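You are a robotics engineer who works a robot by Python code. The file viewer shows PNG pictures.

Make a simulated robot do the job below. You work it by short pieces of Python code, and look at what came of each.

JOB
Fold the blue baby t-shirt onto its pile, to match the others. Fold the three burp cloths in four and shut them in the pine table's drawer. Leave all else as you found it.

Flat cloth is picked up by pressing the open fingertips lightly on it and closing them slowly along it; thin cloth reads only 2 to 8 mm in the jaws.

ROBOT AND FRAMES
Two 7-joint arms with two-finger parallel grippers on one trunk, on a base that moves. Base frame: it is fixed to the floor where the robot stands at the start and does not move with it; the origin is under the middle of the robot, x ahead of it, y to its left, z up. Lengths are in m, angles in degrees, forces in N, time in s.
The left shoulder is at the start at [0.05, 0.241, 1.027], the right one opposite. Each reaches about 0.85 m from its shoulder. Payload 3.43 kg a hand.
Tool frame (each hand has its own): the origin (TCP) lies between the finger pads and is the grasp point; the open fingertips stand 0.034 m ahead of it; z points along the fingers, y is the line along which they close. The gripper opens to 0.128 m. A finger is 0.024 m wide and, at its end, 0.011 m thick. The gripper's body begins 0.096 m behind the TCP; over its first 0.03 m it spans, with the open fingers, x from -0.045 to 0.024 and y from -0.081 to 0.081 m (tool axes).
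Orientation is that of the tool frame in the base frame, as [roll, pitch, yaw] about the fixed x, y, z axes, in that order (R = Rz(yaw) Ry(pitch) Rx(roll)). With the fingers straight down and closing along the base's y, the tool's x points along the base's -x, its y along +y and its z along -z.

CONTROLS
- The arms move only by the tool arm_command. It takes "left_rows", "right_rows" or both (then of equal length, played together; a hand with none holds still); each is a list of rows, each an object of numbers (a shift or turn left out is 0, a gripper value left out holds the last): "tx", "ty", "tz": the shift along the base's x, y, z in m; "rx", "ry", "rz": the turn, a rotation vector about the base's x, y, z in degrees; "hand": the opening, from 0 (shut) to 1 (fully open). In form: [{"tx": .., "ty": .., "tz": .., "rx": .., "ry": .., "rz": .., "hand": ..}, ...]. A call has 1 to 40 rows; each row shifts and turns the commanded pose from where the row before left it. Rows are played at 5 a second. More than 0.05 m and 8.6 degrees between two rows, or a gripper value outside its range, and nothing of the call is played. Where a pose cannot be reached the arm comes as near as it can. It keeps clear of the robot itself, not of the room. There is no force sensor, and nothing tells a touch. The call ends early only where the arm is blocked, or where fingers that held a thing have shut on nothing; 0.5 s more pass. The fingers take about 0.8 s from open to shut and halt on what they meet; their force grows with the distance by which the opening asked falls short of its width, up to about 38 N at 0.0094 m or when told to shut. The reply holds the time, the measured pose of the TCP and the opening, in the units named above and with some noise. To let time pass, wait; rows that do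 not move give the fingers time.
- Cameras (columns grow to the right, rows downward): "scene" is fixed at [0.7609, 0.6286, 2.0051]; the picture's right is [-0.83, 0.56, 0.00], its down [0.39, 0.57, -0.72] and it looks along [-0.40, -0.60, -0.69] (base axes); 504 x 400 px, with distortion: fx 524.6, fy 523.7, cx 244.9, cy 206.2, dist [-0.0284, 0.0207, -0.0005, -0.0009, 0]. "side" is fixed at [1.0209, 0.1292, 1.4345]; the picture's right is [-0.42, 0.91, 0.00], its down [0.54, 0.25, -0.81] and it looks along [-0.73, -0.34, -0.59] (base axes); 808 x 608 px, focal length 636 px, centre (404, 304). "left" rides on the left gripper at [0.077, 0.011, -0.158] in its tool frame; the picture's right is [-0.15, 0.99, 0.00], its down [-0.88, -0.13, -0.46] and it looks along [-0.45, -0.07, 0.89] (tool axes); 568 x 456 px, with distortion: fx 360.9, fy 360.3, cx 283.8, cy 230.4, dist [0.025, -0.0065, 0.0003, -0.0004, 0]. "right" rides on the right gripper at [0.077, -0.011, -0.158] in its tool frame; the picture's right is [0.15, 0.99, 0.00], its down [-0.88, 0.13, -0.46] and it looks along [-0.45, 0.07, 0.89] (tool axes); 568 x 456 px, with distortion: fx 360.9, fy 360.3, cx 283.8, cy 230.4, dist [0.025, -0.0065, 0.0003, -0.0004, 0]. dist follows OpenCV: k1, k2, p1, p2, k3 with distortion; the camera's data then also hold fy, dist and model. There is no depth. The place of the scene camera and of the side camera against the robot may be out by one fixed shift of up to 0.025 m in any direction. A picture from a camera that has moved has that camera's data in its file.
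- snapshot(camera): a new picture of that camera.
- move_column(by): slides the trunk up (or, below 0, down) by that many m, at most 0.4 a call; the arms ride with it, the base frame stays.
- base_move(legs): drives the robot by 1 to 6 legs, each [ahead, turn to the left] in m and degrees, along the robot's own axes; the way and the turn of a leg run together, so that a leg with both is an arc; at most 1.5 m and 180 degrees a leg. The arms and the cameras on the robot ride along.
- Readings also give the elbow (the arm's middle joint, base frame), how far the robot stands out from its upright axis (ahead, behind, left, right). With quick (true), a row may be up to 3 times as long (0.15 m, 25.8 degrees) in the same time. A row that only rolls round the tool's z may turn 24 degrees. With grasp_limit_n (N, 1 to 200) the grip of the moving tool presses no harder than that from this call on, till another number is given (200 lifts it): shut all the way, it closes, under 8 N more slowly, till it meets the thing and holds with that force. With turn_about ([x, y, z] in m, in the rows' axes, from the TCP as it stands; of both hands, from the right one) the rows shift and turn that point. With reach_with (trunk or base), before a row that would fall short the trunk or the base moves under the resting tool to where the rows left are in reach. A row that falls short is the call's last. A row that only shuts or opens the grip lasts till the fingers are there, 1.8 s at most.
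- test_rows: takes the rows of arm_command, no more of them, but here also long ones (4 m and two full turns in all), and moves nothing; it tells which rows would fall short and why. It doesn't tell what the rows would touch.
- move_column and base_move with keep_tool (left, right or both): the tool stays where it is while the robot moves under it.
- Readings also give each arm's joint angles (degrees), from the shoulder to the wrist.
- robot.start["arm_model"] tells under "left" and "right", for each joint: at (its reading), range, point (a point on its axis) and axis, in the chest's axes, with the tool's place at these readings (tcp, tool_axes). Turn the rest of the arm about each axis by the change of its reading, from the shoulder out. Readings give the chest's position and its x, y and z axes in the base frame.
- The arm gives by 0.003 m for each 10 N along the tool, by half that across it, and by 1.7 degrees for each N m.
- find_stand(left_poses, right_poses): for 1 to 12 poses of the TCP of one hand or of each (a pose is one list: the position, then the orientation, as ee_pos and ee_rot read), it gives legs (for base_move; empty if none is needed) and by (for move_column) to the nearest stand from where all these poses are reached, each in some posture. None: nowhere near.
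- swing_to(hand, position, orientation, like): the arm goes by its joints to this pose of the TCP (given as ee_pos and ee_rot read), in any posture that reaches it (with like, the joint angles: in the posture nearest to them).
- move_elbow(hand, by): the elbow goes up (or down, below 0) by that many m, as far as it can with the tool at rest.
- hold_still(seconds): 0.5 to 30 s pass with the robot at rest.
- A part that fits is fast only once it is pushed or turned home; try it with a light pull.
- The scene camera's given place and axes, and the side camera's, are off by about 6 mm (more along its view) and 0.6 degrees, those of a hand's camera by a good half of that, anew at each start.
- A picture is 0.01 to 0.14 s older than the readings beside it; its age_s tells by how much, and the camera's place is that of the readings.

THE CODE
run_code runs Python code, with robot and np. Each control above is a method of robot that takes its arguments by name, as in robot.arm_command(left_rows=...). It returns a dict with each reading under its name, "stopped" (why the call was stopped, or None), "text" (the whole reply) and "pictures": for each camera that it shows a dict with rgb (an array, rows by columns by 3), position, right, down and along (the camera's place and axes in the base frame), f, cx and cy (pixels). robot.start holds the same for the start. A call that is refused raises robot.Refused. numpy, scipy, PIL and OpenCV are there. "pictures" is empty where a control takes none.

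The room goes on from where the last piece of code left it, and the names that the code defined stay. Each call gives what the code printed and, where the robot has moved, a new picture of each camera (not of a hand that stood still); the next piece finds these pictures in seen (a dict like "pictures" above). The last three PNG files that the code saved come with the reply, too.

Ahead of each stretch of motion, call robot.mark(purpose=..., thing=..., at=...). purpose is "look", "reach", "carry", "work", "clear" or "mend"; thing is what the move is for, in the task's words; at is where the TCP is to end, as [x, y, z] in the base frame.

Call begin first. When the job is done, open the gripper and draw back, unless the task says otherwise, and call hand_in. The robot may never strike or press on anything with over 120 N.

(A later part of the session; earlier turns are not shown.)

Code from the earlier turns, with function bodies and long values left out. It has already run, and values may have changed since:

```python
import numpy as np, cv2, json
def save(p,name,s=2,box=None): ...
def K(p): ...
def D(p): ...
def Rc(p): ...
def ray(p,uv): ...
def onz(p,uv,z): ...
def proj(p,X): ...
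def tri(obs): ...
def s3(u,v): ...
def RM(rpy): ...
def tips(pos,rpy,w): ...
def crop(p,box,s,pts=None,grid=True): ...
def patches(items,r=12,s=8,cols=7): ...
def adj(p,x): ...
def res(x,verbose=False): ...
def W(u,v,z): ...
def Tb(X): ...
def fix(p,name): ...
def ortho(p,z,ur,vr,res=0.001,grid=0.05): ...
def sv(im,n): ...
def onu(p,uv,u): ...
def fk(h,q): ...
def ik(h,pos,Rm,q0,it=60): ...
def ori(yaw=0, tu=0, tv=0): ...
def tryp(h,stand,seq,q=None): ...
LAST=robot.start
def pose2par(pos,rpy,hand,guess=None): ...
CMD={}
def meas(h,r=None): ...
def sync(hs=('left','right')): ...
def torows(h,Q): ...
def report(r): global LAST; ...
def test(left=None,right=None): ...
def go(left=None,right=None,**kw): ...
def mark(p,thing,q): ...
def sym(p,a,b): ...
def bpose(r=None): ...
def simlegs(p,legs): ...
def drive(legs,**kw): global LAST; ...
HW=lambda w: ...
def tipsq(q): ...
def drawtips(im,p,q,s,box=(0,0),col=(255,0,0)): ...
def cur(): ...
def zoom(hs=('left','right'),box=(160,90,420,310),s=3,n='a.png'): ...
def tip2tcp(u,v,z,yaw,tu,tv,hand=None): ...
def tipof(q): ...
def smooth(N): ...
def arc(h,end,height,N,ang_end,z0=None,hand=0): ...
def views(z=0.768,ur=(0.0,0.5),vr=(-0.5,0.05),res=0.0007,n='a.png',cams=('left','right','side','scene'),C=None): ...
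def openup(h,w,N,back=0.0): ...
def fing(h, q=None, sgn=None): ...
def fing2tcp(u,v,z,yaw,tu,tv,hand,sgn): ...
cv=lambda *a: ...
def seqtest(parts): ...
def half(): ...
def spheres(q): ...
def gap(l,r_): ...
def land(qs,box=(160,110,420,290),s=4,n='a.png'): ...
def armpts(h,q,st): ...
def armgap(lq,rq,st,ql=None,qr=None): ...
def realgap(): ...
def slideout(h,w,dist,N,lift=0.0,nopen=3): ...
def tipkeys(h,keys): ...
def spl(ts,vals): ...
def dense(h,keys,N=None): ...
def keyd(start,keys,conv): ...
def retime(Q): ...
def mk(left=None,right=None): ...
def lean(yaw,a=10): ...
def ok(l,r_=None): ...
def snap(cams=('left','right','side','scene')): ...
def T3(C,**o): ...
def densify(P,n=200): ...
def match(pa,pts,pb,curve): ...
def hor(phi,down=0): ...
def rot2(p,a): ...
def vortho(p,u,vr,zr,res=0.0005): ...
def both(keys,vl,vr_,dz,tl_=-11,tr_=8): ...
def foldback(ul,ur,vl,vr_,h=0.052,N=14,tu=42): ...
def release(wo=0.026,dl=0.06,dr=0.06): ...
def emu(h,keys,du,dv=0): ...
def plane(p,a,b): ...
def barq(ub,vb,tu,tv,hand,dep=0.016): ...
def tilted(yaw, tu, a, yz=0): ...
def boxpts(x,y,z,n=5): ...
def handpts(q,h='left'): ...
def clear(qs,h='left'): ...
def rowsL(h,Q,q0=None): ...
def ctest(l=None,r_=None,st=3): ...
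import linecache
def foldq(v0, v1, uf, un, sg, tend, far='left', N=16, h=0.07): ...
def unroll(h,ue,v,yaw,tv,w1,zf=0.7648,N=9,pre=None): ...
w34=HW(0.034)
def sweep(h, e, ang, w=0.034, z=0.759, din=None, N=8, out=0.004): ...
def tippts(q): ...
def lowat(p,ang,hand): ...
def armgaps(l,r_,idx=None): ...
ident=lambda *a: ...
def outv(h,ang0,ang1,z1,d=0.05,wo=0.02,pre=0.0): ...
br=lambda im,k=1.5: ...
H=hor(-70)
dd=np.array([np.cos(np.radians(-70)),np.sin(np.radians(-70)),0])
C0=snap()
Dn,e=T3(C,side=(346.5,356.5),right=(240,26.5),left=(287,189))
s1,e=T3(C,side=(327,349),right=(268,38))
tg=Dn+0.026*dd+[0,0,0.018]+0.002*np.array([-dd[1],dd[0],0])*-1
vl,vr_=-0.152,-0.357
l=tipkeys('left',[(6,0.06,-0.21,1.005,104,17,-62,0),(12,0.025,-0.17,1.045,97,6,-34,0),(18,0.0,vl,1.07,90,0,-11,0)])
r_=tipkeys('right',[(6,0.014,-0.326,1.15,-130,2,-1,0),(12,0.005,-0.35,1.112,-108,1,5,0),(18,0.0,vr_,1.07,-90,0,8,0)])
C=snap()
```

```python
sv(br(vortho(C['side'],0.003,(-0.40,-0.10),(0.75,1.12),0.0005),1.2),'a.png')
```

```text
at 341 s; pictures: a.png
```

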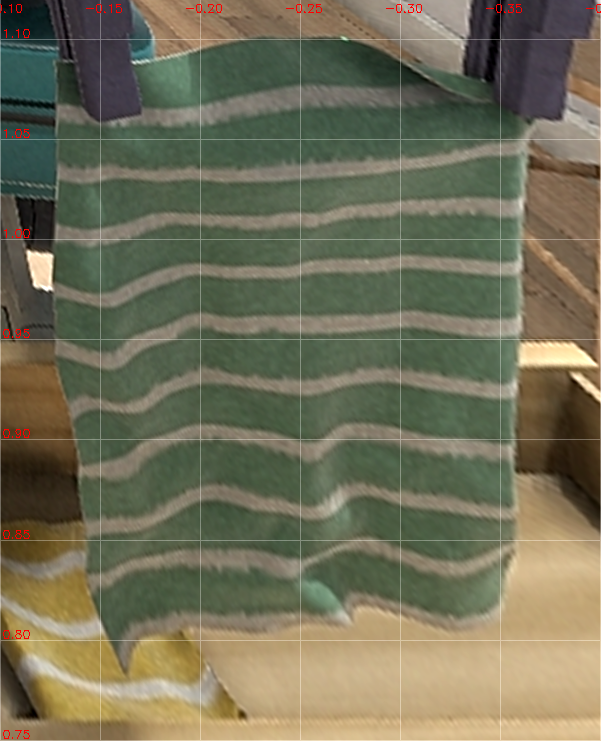

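```python
vl,vr_=-0.146,-0.361
l,r_=both([(3,-0.028,1.04,0,0,1),(6,-0.02,1.003,0,0,1),(10,0.045,0.974,2,0.3,0.9),(14,0.125,0.928,8,0.6,0.8),(18,0.195,0.872,15,0.8,0.6),(23,0.262,0.82,22,0.9,0.4)],vl,vr_,-0.010)
g=armgaps(l,r_);print(g.min())
if g.min()>0.01 and ok(l,r_):
    mark('work','green burp cloth',l[-1]);go(l,r_)
C=snap();views(0.763,(-0.03,0.33),(-0.45,-0.05),0.0008,'a.png',C=C)
```

```text
0.064
every row is in reach
t 348.1 stopped None
left uvz [ 0.2493 -0.1397  0.851 ] ang [ 89.9  21.7 -11.1] w 0.002 d [-0.1 -0.   0.1] q [106.9, 9.5, -119.1, 53.7, -61.8, 55.8, -60.5]
right uvz [ 0.2398 -0.3647  0.8474] ang [-90.   21.8   8.3] w 0.0024 d [-0.5  0.9  0.2] q [116.3, 26.4, -126.7, 79.0, -74.5, 52.8, -35.2]
base [-0.4099 -0.2858] 8.3 chest z 1.0277
at 348 s; pictures: scene, right, left, side, a.png
```

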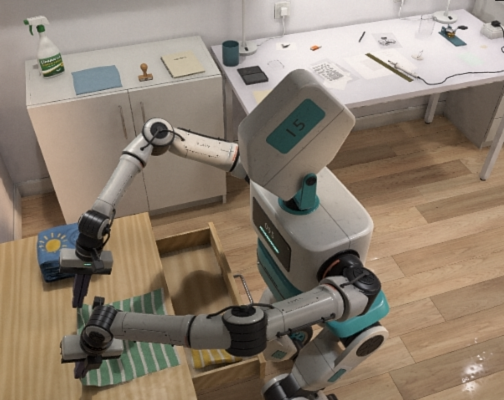

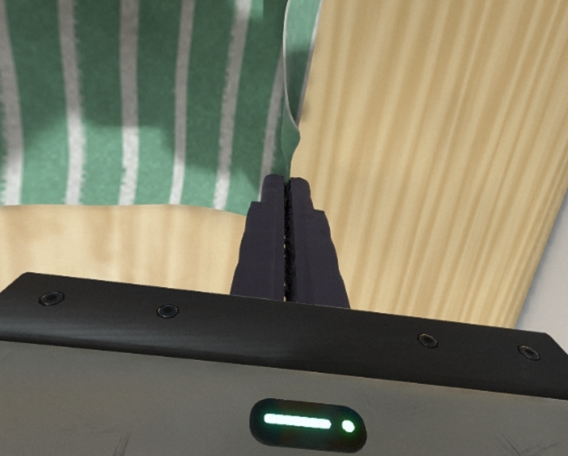

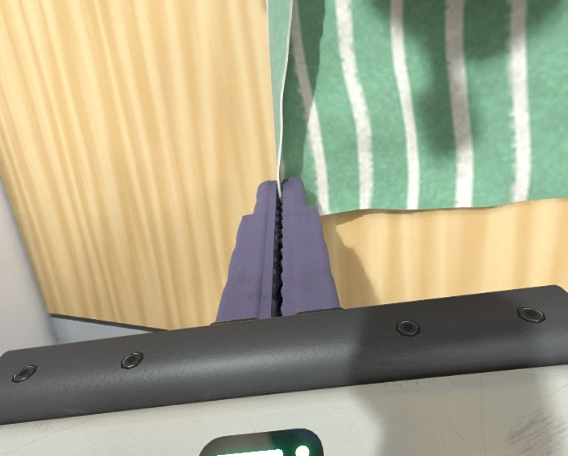

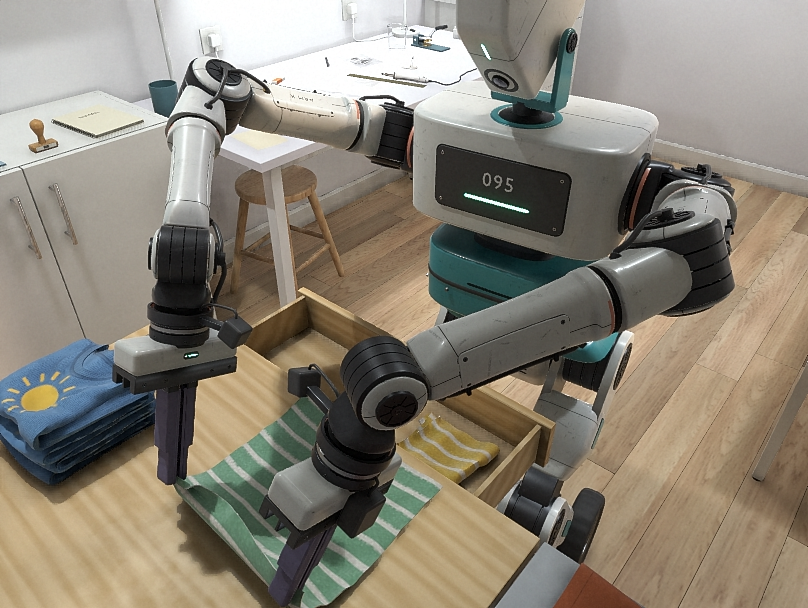

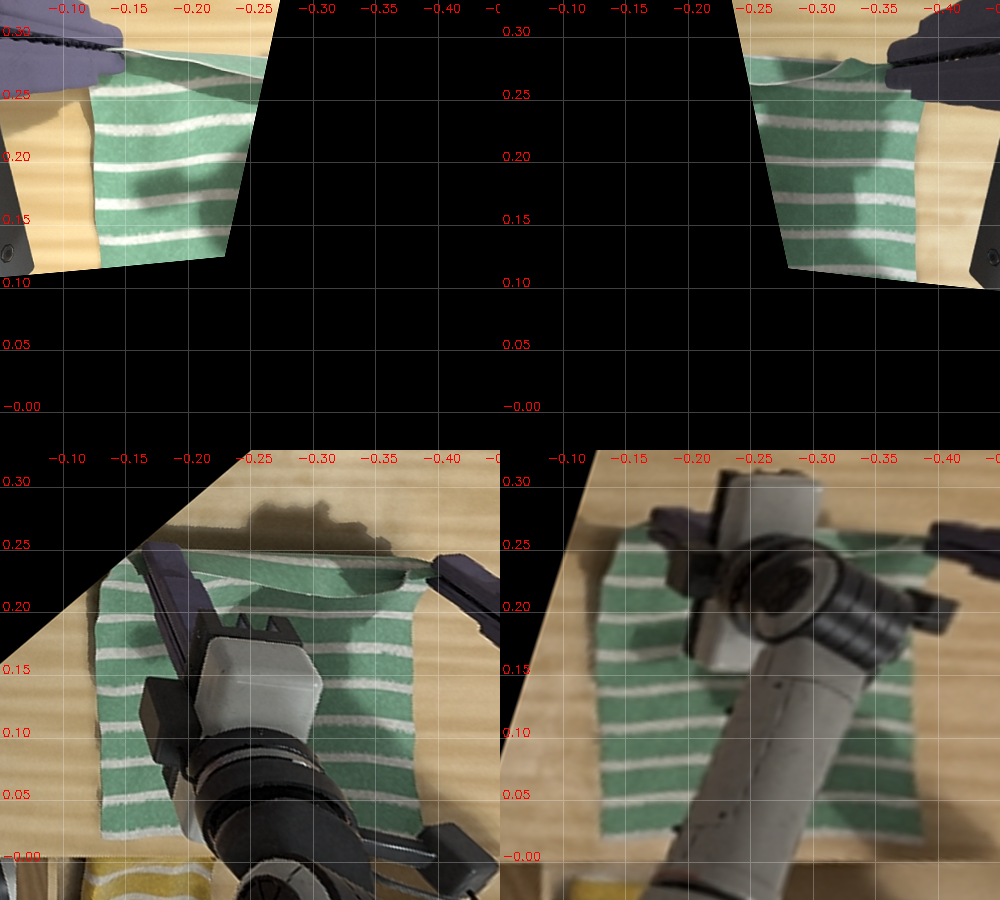

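```python
l,r_=foldback(0.068,0.066,-0.149,-0.366,0.052,15,35)
print(armgaps(l,r_).min())
if ok(l,r_):
    mark('work','green burp cloth',l[-1]);go(l,r_)
C=snap();views(0.765,(-0.03,0.22),(-0.43,-0.08),0.0006,'a.png',C=C)
```

```text
0.064
every row is in reach
t 351.4 stopped None
left uvz [ 0.048  -0.1436  0.8049] ang [ 89.7  34.7 -11.4] w 0.002 d [-0.6 -0.7  0.6] q [116.9, 33.2, -126.4, 125.0, -124.5, 47.1, 9.9]
right uvz [ 0.0462 -0.3694  0.8057] ang [-89.7  34.9   8.3] w 0.0024 d [-0.4  1.   1.2] q [117.4, 39.7, -126.0, 135.6, -127.2, 64.7, 24.6]
base [-0.4099 -0.2858] 8.3 chest z 1.0274
at 351 s; pictures: scene, right, left, side, a.png
```

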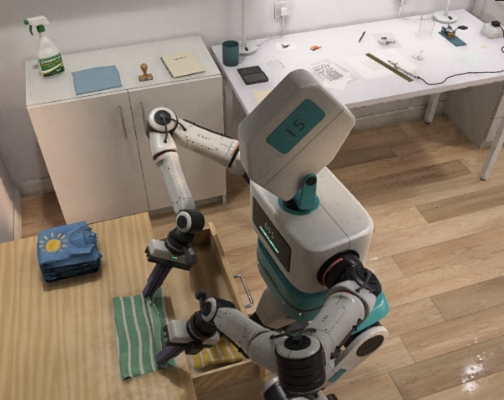

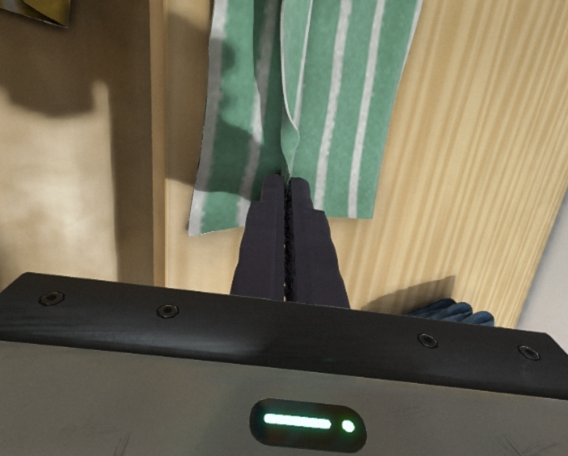

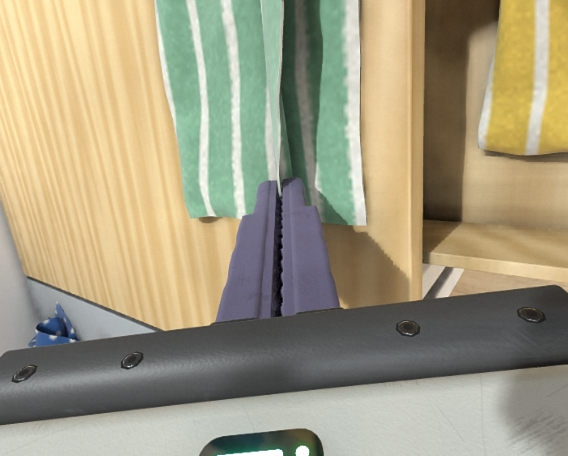

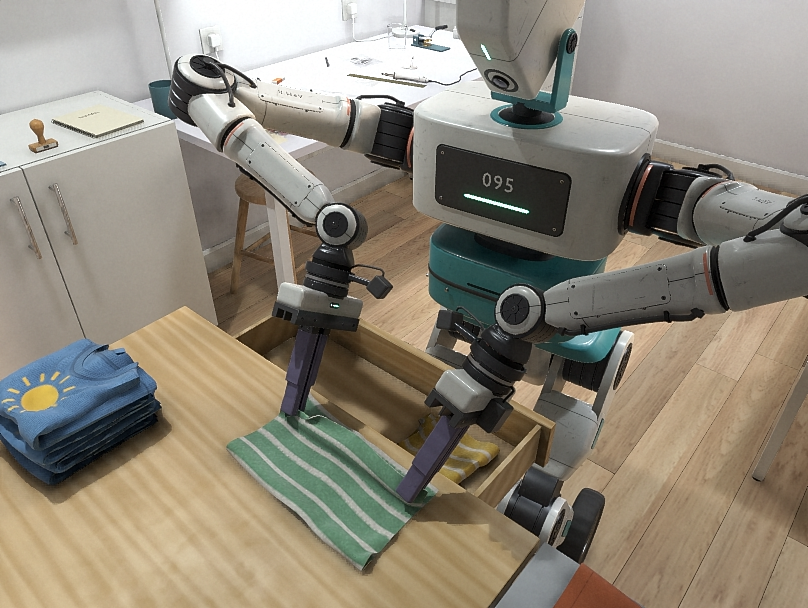

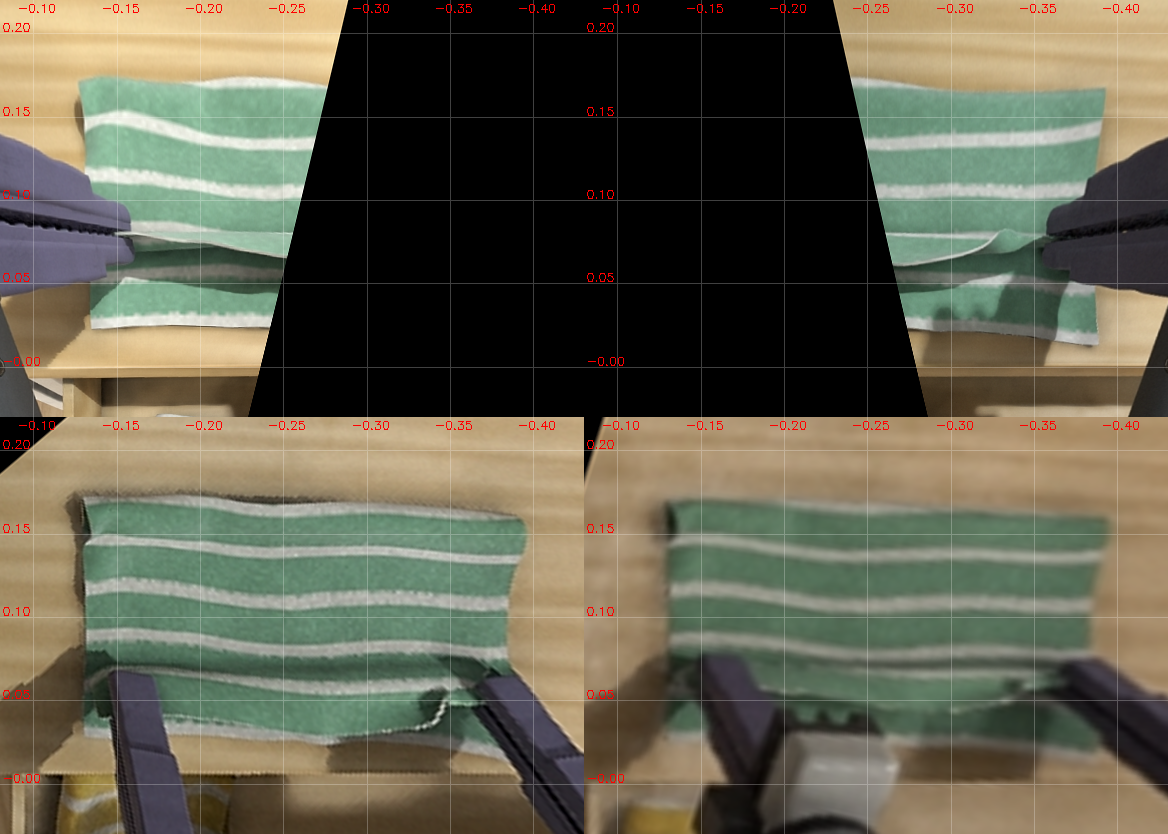

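```python
l,r_=release(dl=0.05,dr=0.055)
if ok(l,r_):
    mark('clear','green burp cloth',l[-1]);go(l,r_)
C=snap();views(0.765,(-0.03,0.22),(-0.43,-0.08),0.0006,'a.png',C=C);sv(crop(C['side'],(215,380,455,590),4),'b.png')
```

```text
every row is in reach
t 355.9 stopped None
left uvz [ 0.0048 -0.1418  0.8536] ang [ 90.1  -0.2 -11. ] w 0.0264 d [-0.3 -0.7  0.2] q [120.0, 30.3, -117.2, 103.5, -59.8, 65.7, -36.6]
right uvz [-0.0015 -0.3722  0.8526] ang [-90.1  -0.2   8. ] w 0.0264 d [ 0.5 -0.4 -1.1] q [121.8, 42.8, -115.8, 117.5, -68.5, 69.6, -15.2]
base [-0.4099 -0.2858] 8.3 chest z 1.0273
at 356 s; pictures: scene, right, left, side, a.png, b.png
```

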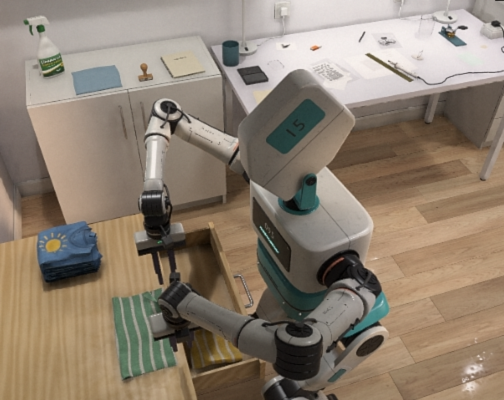

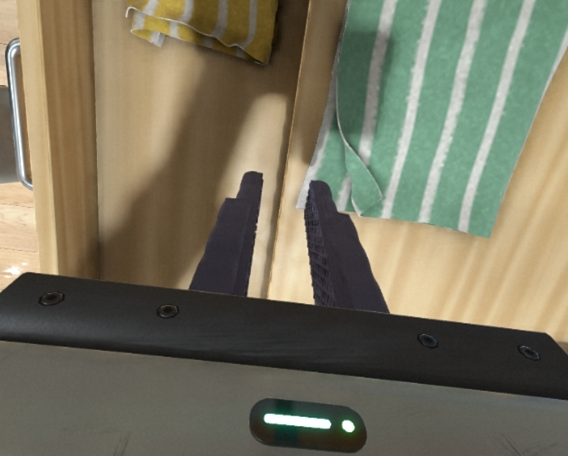

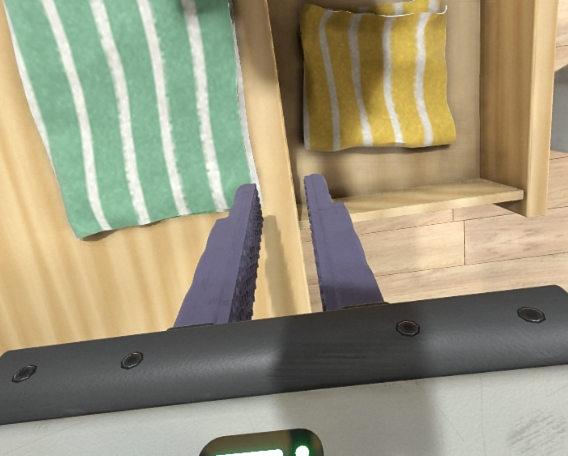

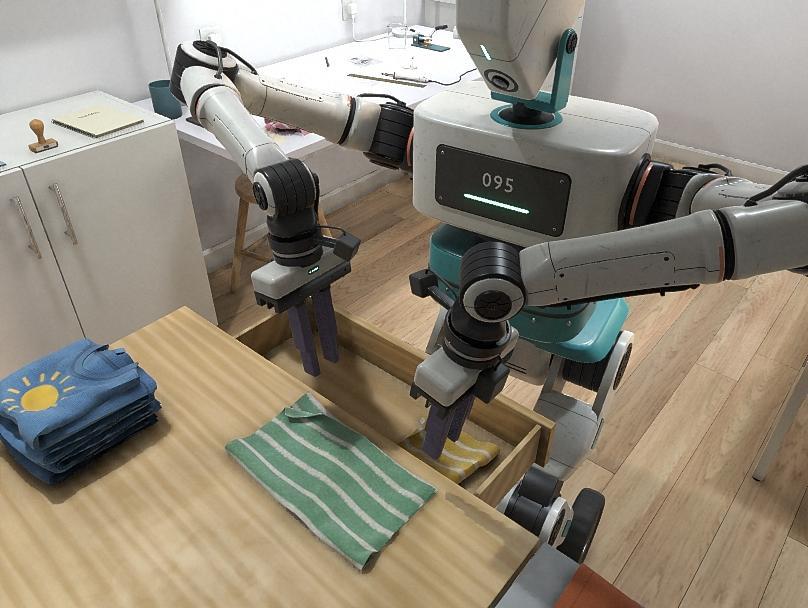

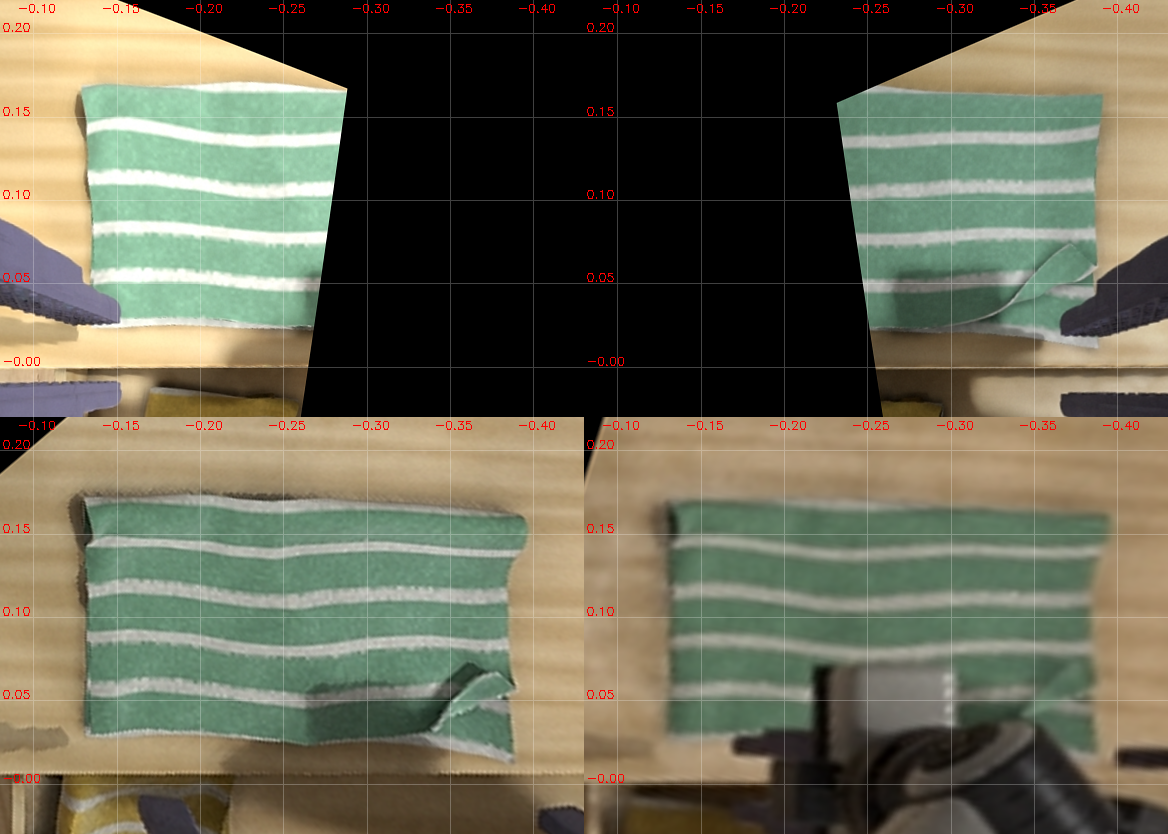

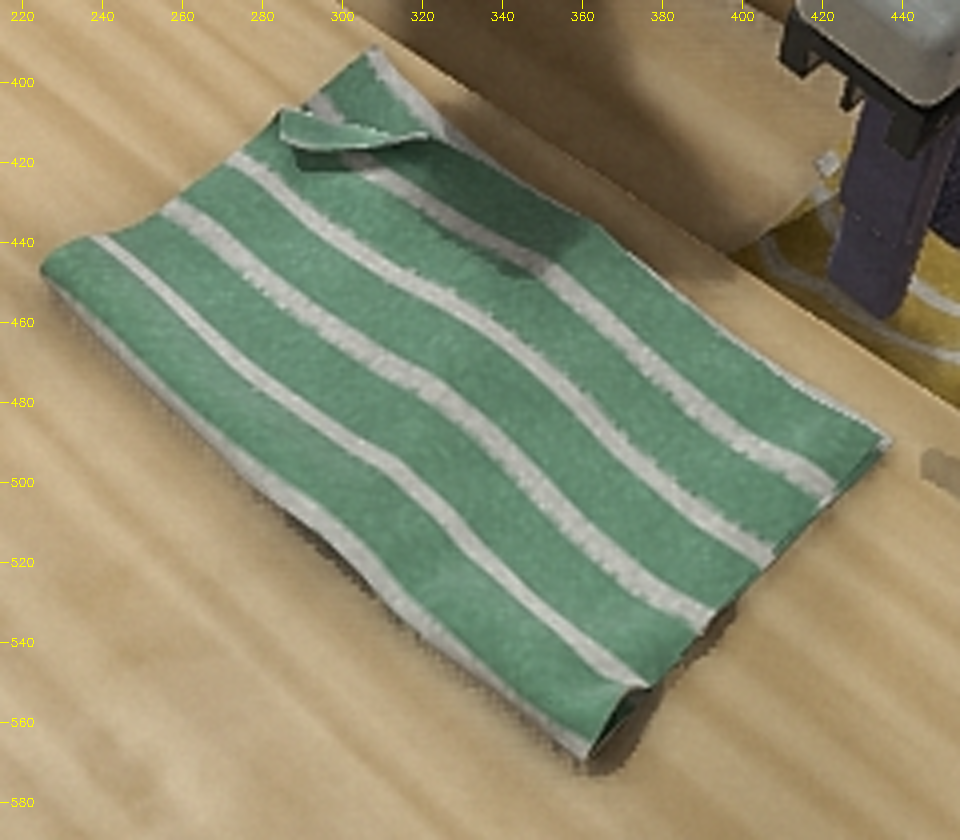

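```python
sv(crop(C['right'],(310,90,430,240),7),'a.png');sv(crop(C['side'],(270,385,340,440),14),'b.png')
```

```text
at 356 s; pictures: a.png, b.png
```

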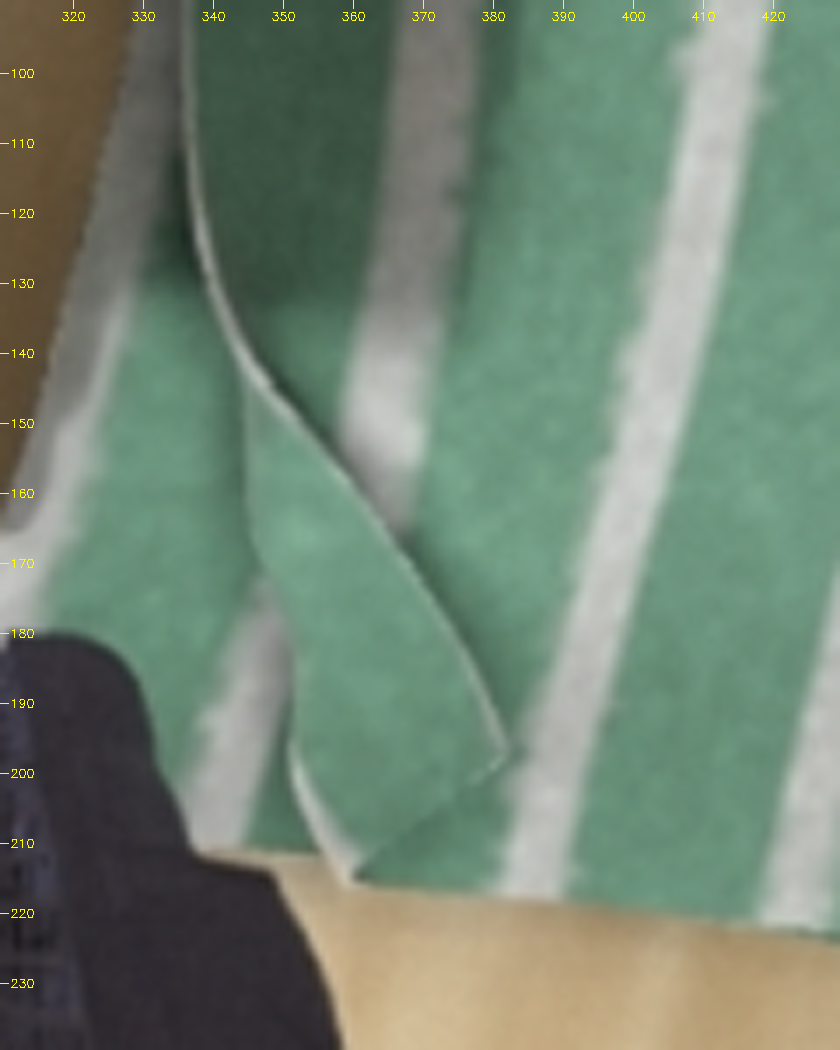

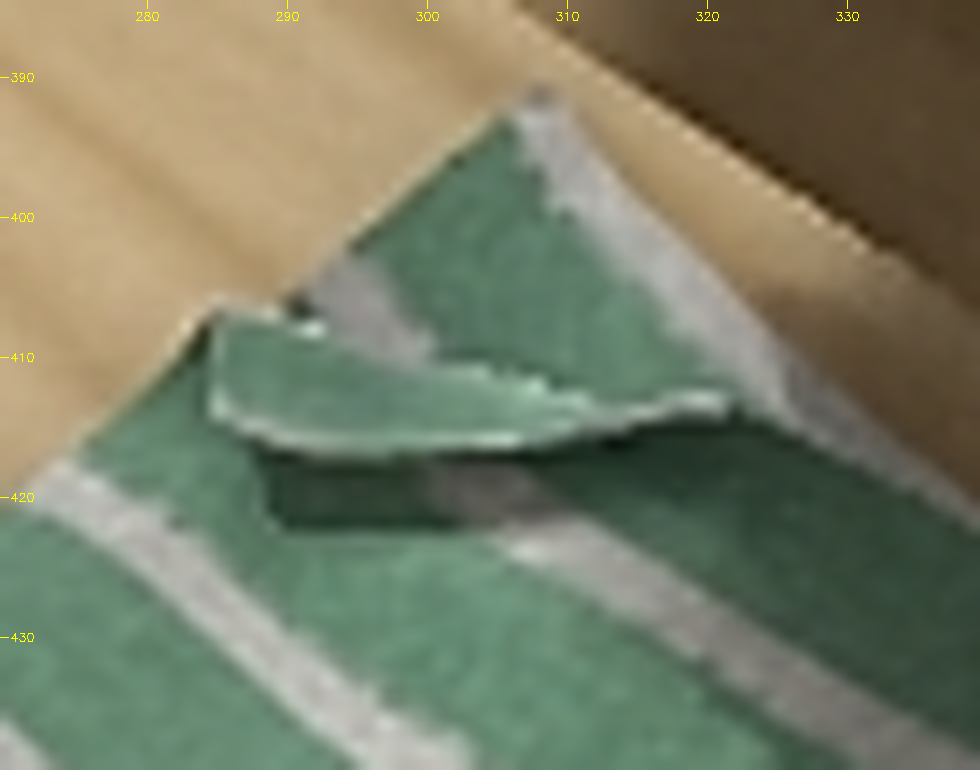

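```python
print('tip',T3(C,side=(284.5,413.5),right=(381.5,198)),'crease end',T3(C,side=(285,407),right=(359.5,215)),'edge mid',T3(C,side=(300,416),right=(364,164)),'start',T3(C,side=(321,413),right=(341,135)))
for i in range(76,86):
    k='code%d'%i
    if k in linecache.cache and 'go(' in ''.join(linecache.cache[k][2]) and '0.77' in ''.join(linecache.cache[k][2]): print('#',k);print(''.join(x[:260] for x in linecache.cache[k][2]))
```

```text
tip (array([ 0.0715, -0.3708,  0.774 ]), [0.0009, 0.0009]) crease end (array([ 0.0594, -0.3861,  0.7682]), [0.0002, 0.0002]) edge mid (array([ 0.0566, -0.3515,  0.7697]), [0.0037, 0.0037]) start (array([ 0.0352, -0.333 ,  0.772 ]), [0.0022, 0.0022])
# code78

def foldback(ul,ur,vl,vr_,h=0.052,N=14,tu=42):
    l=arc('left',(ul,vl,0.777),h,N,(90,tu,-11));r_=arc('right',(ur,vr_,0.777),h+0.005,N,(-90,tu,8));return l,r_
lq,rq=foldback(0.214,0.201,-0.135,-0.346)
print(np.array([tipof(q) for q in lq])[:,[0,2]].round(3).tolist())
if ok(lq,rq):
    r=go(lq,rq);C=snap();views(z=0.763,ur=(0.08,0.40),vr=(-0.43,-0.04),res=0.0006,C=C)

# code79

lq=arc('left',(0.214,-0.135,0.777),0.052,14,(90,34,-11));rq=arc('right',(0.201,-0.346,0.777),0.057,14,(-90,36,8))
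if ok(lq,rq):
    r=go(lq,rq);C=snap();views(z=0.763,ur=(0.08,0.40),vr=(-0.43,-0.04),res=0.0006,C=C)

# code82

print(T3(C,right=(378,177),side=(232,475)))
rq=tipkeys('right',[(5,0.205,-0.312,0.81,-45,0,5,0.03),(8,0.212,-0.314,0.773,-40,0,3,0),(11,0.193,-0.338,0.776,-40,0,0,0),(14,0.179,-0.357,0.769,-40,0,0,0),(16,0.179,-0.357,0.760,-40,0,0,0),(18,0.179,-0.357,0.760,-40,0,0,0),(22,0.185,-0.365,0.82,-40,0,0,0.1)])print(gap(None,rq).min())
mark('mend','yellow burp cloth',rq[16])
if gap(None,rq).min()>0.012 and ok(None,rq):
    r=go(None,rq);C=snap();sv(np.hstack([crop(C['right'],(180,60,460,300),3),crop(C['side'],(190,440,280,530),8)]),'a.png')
at 356 s; pictures: none, as the robot has not moved
```

```python
r_=tipkeys('right',[(5,0.08,-0.358,0.805,-72,0,3,0.03),(8,0.092,-0.355,0.7685,-67,0,0,0),(12,0.066,-0.366,0.769,-67,0,0,0),(15,0.046,-0.374,0.770,-67,0,0,0),(17,0.046,-0.372,0.7595,-67,0,0,0),(19,0.046,-0.372,0.7595,-67,0,0,0),(23,0.04,-0.362,0.815,-60,3,0,0.1)])
al=tilted(180,-4,-1.5,0)
l=tipkeys('left',[(8,0.08,-0.125,0.825,135,-2,-6,HW(0.03)),(16,0.146,-0.142,0.80,*al,w34)])
g=armgaps(l,r_);print(g)
if g.min()>0.012 and ok(l,r_):
    mark('work','green burp cloth',r_[16]);go(l,r_)
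C=snap();views(0.765,(-0.03,0.22),(-0.43,-0.08),0.0006,'a.png',C=C)
```

```text
[0.065 0.069 0.074 0.073 0.1   0.104 0.102 0.095 0.095]
every row is in reach
t 361.0 stopped None
left uvz [ 0.1479 -0.1409  0.834 ] ang [180.1  -3.8  -1.4] w 0.0323 d [-0.4  0.2  0.1] q [109.2, 2.5, -125.4, 50.6, -49.5, 80.8, 29.4]
right uvz [ 0.0383 -0.362   0.8479] ang [-59.8   3.2   0. ] w 0.013 d [ 0.   0.  -1.1] q [118.6, 33.8, -114.4, 108.4, -72.8, 75.3, -44.3]
base [-0.4099 -0.2858] 8.3 chest z 1.0276
at 361 s; pictures: scene, right, left, side, a.png
```

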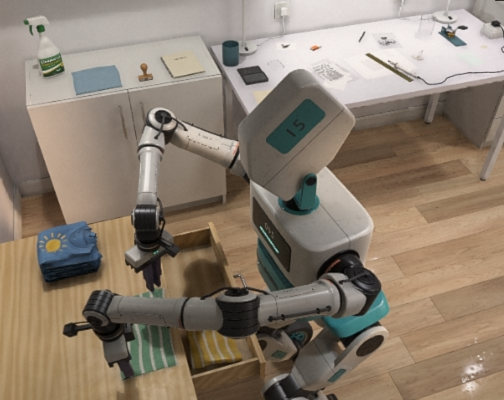

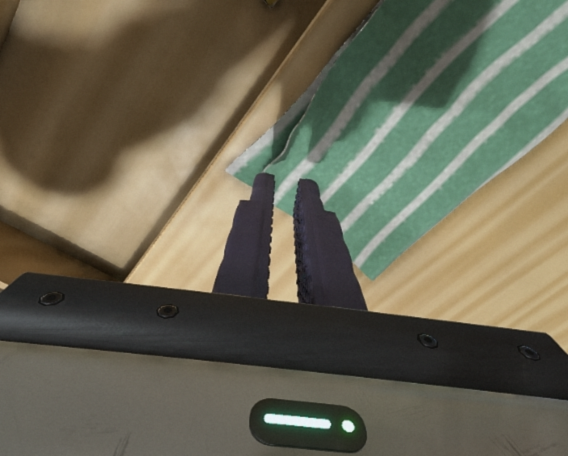

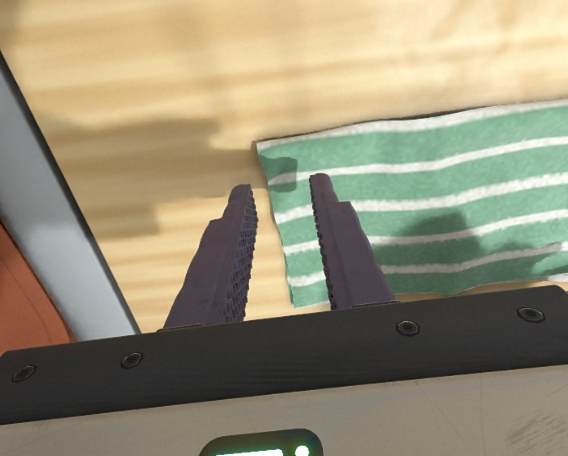

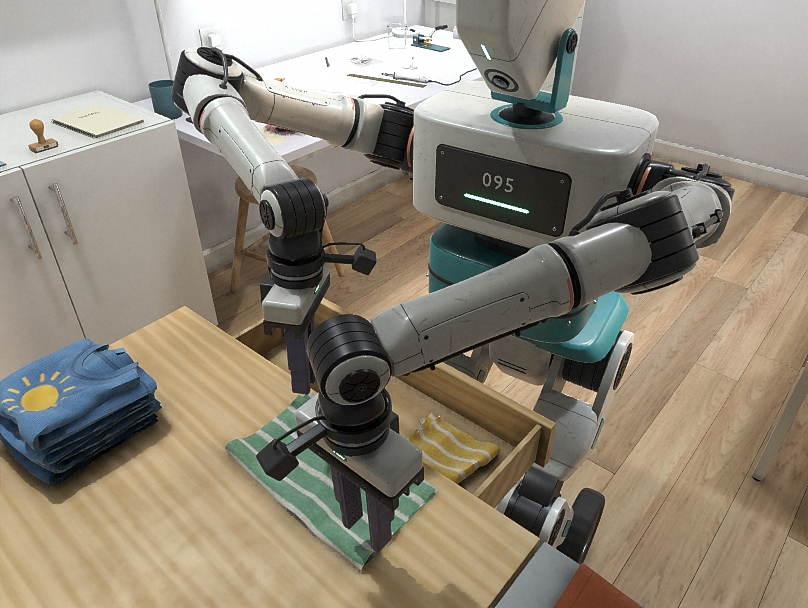

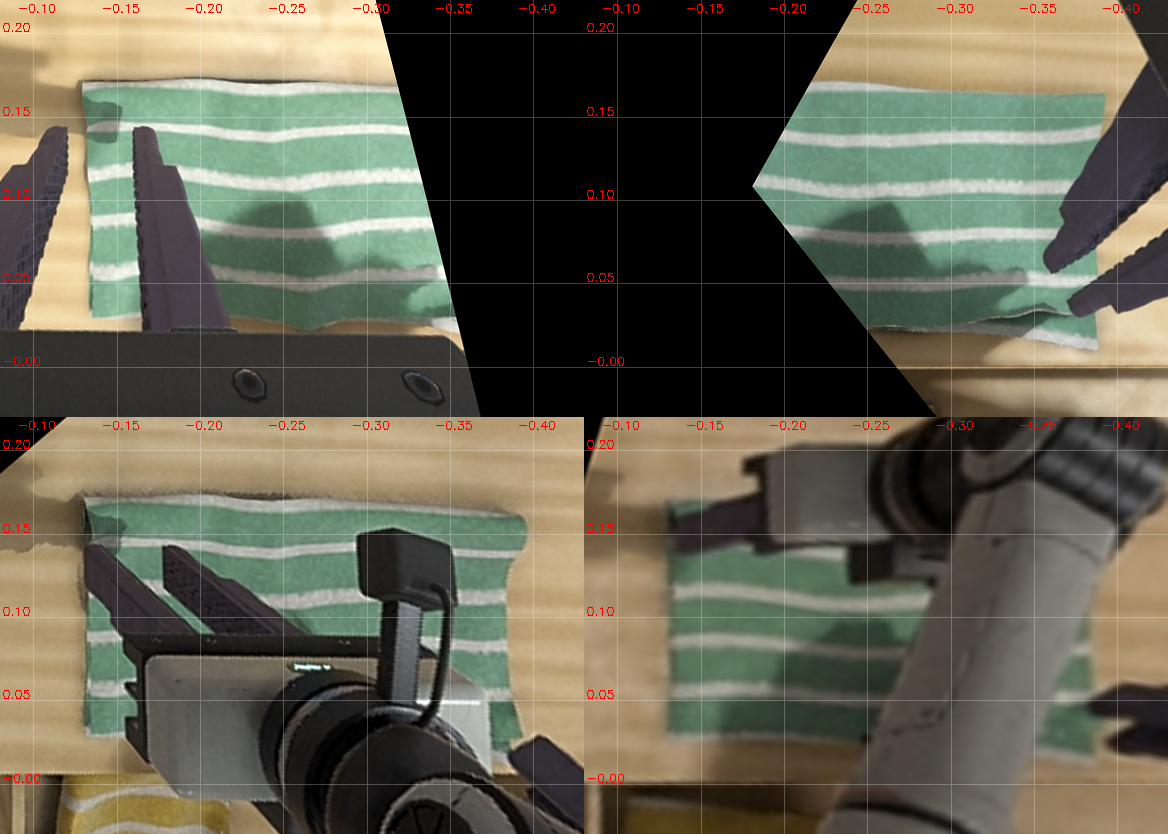

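```python
l=sweep('left',(0.148,-0.130),al,din=(0,-1));tl=tipof(l[-1])
keep=CMD['left'].copy();CMD['left']=l[-1]
l2=tipkeys('left',[(5,tl[0],tl[1],0.767,*tilted(180,-4,-19,0),0)]);CMD['left']=keep
l=np.vstack([l,l2,[l2[-1]]*2])
ar=tilted(0,11,-1,0)
r_=tipkeys('right',[(12,0.042,-0.29,0.82,-12,9,2,HW(0.03)),(len(l),0.045,-0.148,0.80,*ar,w34)])
g=armgaps(l,r_);print(g)
if g.min()>-0.005 and ok(l,r_):
    mark('reach','green burp cloth',l[-1]);go(l,r_);print(realgap())
C=snap();box=(160,80,440,300)
q=tip2tcp(0.046,-0.146,0.761,*ar,w34)
sv(np.hstack([crop(C['left'],box,2.5),drawtips(crop(C['right'],box,2.5),C['right'],q,2.5,box)]),'a.png')
```

```text
[0.088 0.084 0.072 0.069 0.058 0.052 0.036 0.032]
every row is in reach
t 365.7 stopped None
left uvz [ 0.1505 -0.1465  0.7995] ang [179.5  -3.9 -18.9] w 0.0029 d [0.1 0.4 0.4] q [102.0, 12.2, -118.5, 53.6, -45.1, 72.6, 21.8]
right uvz [ 0.0388 -0.1475  0.8328] ang [-0.1 11.2 -0.9] w 0.033 d [ 0.2 -0.1 -0.6] q [110.1, -4.3, -107.2, 79.6, -77.8, 76.8, -91.2]
base [-0.4099 -0.2858] 8.3 chest z 1.0267
0.03512777066089151
at 366 s; pictures: scene, right, left, side, a.png
```

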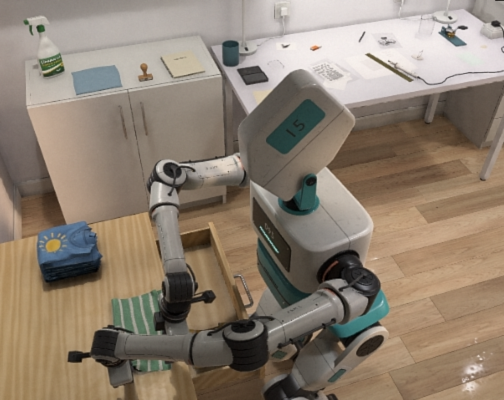

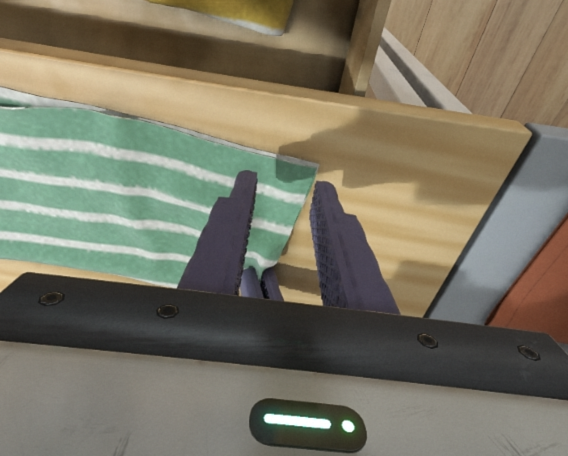

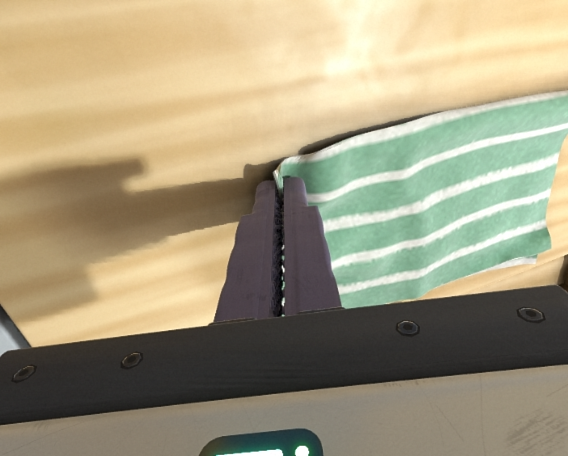

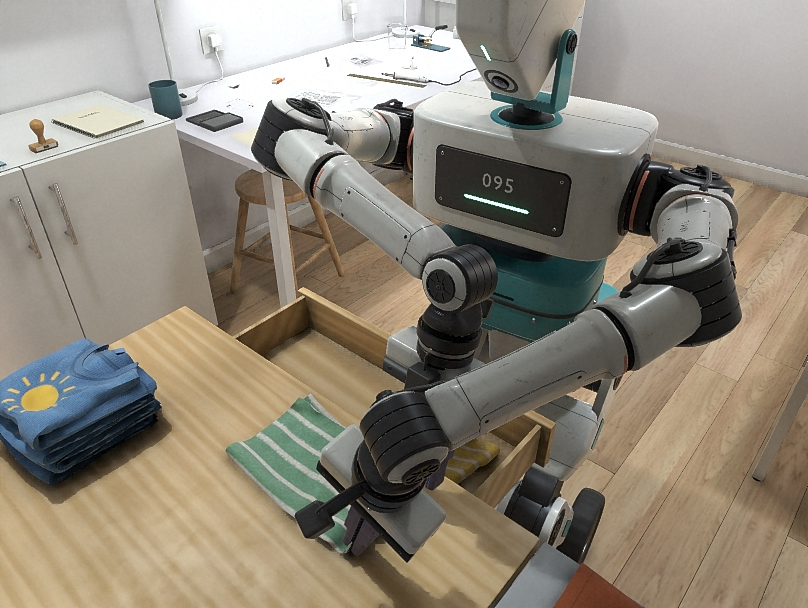

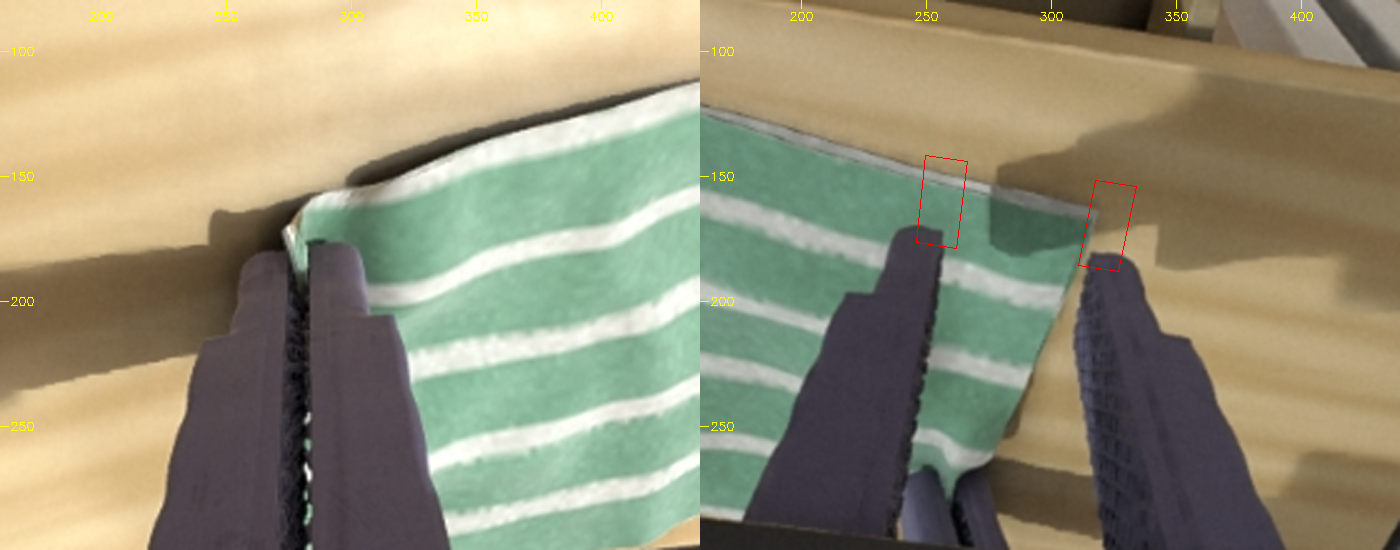

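```python
p0=Tb(onz(C['right'],(318.5,164),0.763))[:2];p1=Tb(onz(C['right'],(300,210),0.763))[:2];e1=(p1-p0)/np.linalg.norm(p1-p0);print(p0,p1,e1)
yz=float(np.degrees(np.arctan2(e1[1],e1[0])))*0.8;ln=10;ar=tilted(0,ln,-1,yz)
r_=sweep('right',p0+0.022*e1,ar,w=0.035,z=0.7585+0.012*np.sin(np.radians(ln)),din=(np.sin(np.radians(yz)),-np.cos(np.radians(yz))),out=0.005)
g=armgaps(None,r_);print(yz,g)
if g.min()>-0.005 and ok(None,r_):
    mark('reach','green burp cloth',r_[-1]);go(None,r_);print(realgap())
C=snap();sv(crop(C['right'],(160,80,420,300),4),'a.png');print(tipof(CMD['left']),tipof(CMD['right']))
```

```text
[ 0.0406 -0.1273] [ 0.0792 -0.133 ] [ 0.9894 -0.1449]
-6.665555701257077 [0.029 0.028 0.029 0.031 0.033 0.033]
every row is in reach
t 369.0 stopped None
left uvz [ 0.1501 -0.1464  0.7998] ang [179.5  -3.8 -18.9] w 0.0029 d [-0.2  0.5  0.7] q [102.0, 12.2, -118.5, 53.6, -45.2, 72.6, 21.8]
right uvz [ 0.054  -0.1555  0.7978] ang [-6.6  9.8 -1.7] w 0.0044 d [0.7 1.5 3.7] q [106.0, -4.3, -109.9, 76.6, -79.0, 74.9, -87.4]
base [-0.4099 -0.2858] 8.3 chest z 1.0267
0.03151891813978826
[ 0.148 -0.158  0.767] [ 0.0591 -0.1583  0.7606]
at 369 s; pictures: scene, right, side, a.png
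```

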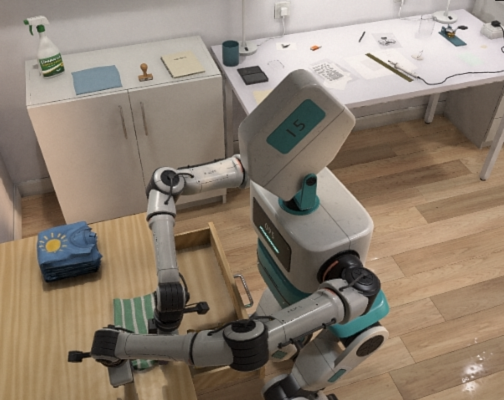

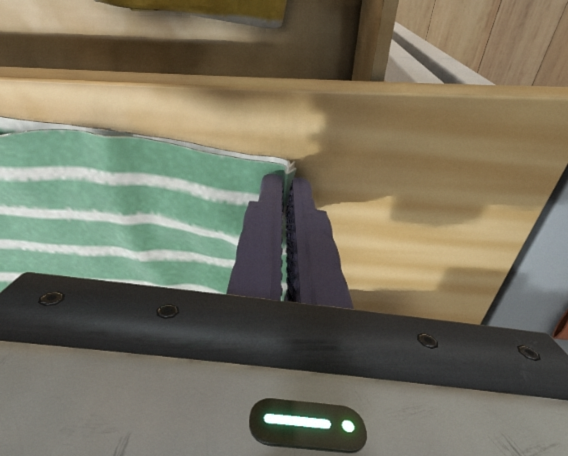

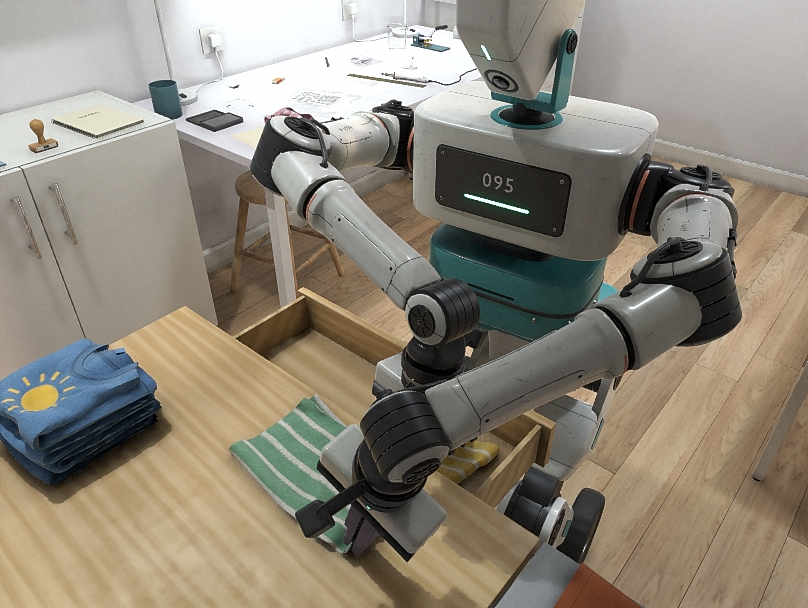

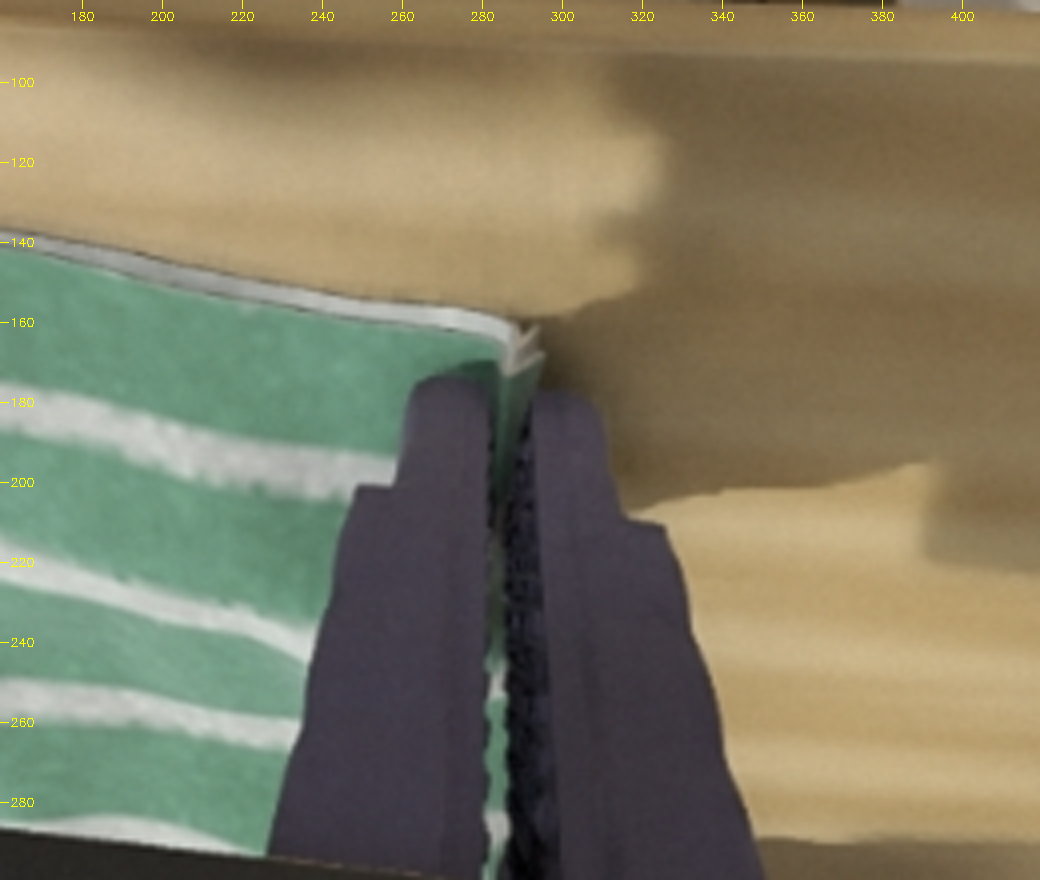

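```python
l=tipkeys('left',[(3,0.147,-0.166,0.795,*tilted(180,-4,-19,0),0),(6,0.146,-0.197,0.826,*tilted(180,-4,-18,0),0),(10,0.144,-0.245,0.838,*tilted(180,-3,-15,0),0)])
r_=tipkeys('right',[(3,0.055,-0.166,0.793,*tilted(0,10,2,-5),0),(6,0.05,-0.197,0.826,*tilted(0,10,7,-2),0),(10,0.044,-0.245,0.838,*tilted(0,10,12,0),0)])
g=armgaps(l,r_);print(g)
b=bpose();armgap([l[-1],tip2tcp(0.14,-0.36,0.782,*tilted(180,-1,22),0)],[r_[-1],tip2tcp(0.037,-0.36,0.78,*tilted(0,10,32),0)],(b[0],b[1],-15,1.027))
if g.min()>0.005 and ok(l,r_):
    mark('work','green burp cloth',tip2tcp(0.14,-0.36,0.782,180,-2,22));go(l,r_)
    if LAST['left_width']>0.0015 and LAST['right_width']>0.0015:
        drive([[0,-23.3]],keep_tool='both');print(realgap())
C=snap();views(0.765,(-0.03,0.2),(-0.44,-0.16),0.0005,'b.png',('right','left'),C=C)
```

```text
[0.037 0.046 0.051 0.052]
gap 0.052 L [ 117.   40. -118.   85.  -57.   72.   51.] 0.000 R [ 107.   -3.  -96.   82.  -77.   71. -109.] 0.000
gap 0.037 L [ 100.  -12. -120.   35.  -69.  100.   57.] 0.000 R [  90.   30.  -94.  102.  -80.   54. -125.] 0.000
every row is in reach
t 371.5 stopped None
left uvz [ 0.1452 -0.2364  0.8713] ang [179.5  -3.4 -15. ] w 0.0029 d [-0.6 -0.2  0.5] q [108.3, -0.8, -115.7, 47.2, -44.4, 79.3, 31.7]
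right uvz [ 0.0393 -0.2521  0.8704] ang [-1.2 10.3 11.6] w 0.0042 d [ 1.2 -0.1 -0.4] q [114.1, 25.1, -104.6, 106.3, -79.9, 68.2, -91.3]
base [-0.4099 -0.2858] 8.3 chest z 1.0269
t 375.6 stopped None
left uvz [ 0.1447 -0.2358  0.8705] ang [179.4  -3.1 -15.2] w 0.0029 d [0. 0. 0.] q [123.3, 37.1, -128.7, 85.6, -49.2, 67.3, 46.6]
right uvz [ 0.0393 -0.2528  0.8701] ang [-1.3 10.4 11.9] w 0.0042 d [0. 0. 0.] q [108.3, -3.5, -97.9, 82.0, -75.9, 69.1, -109.4]
base [-0.4142 -0.2858] -15.2 chest z 1.0273
0.05186356641733014
at 376 s; pictures: scene, right, left, side, b.png
```

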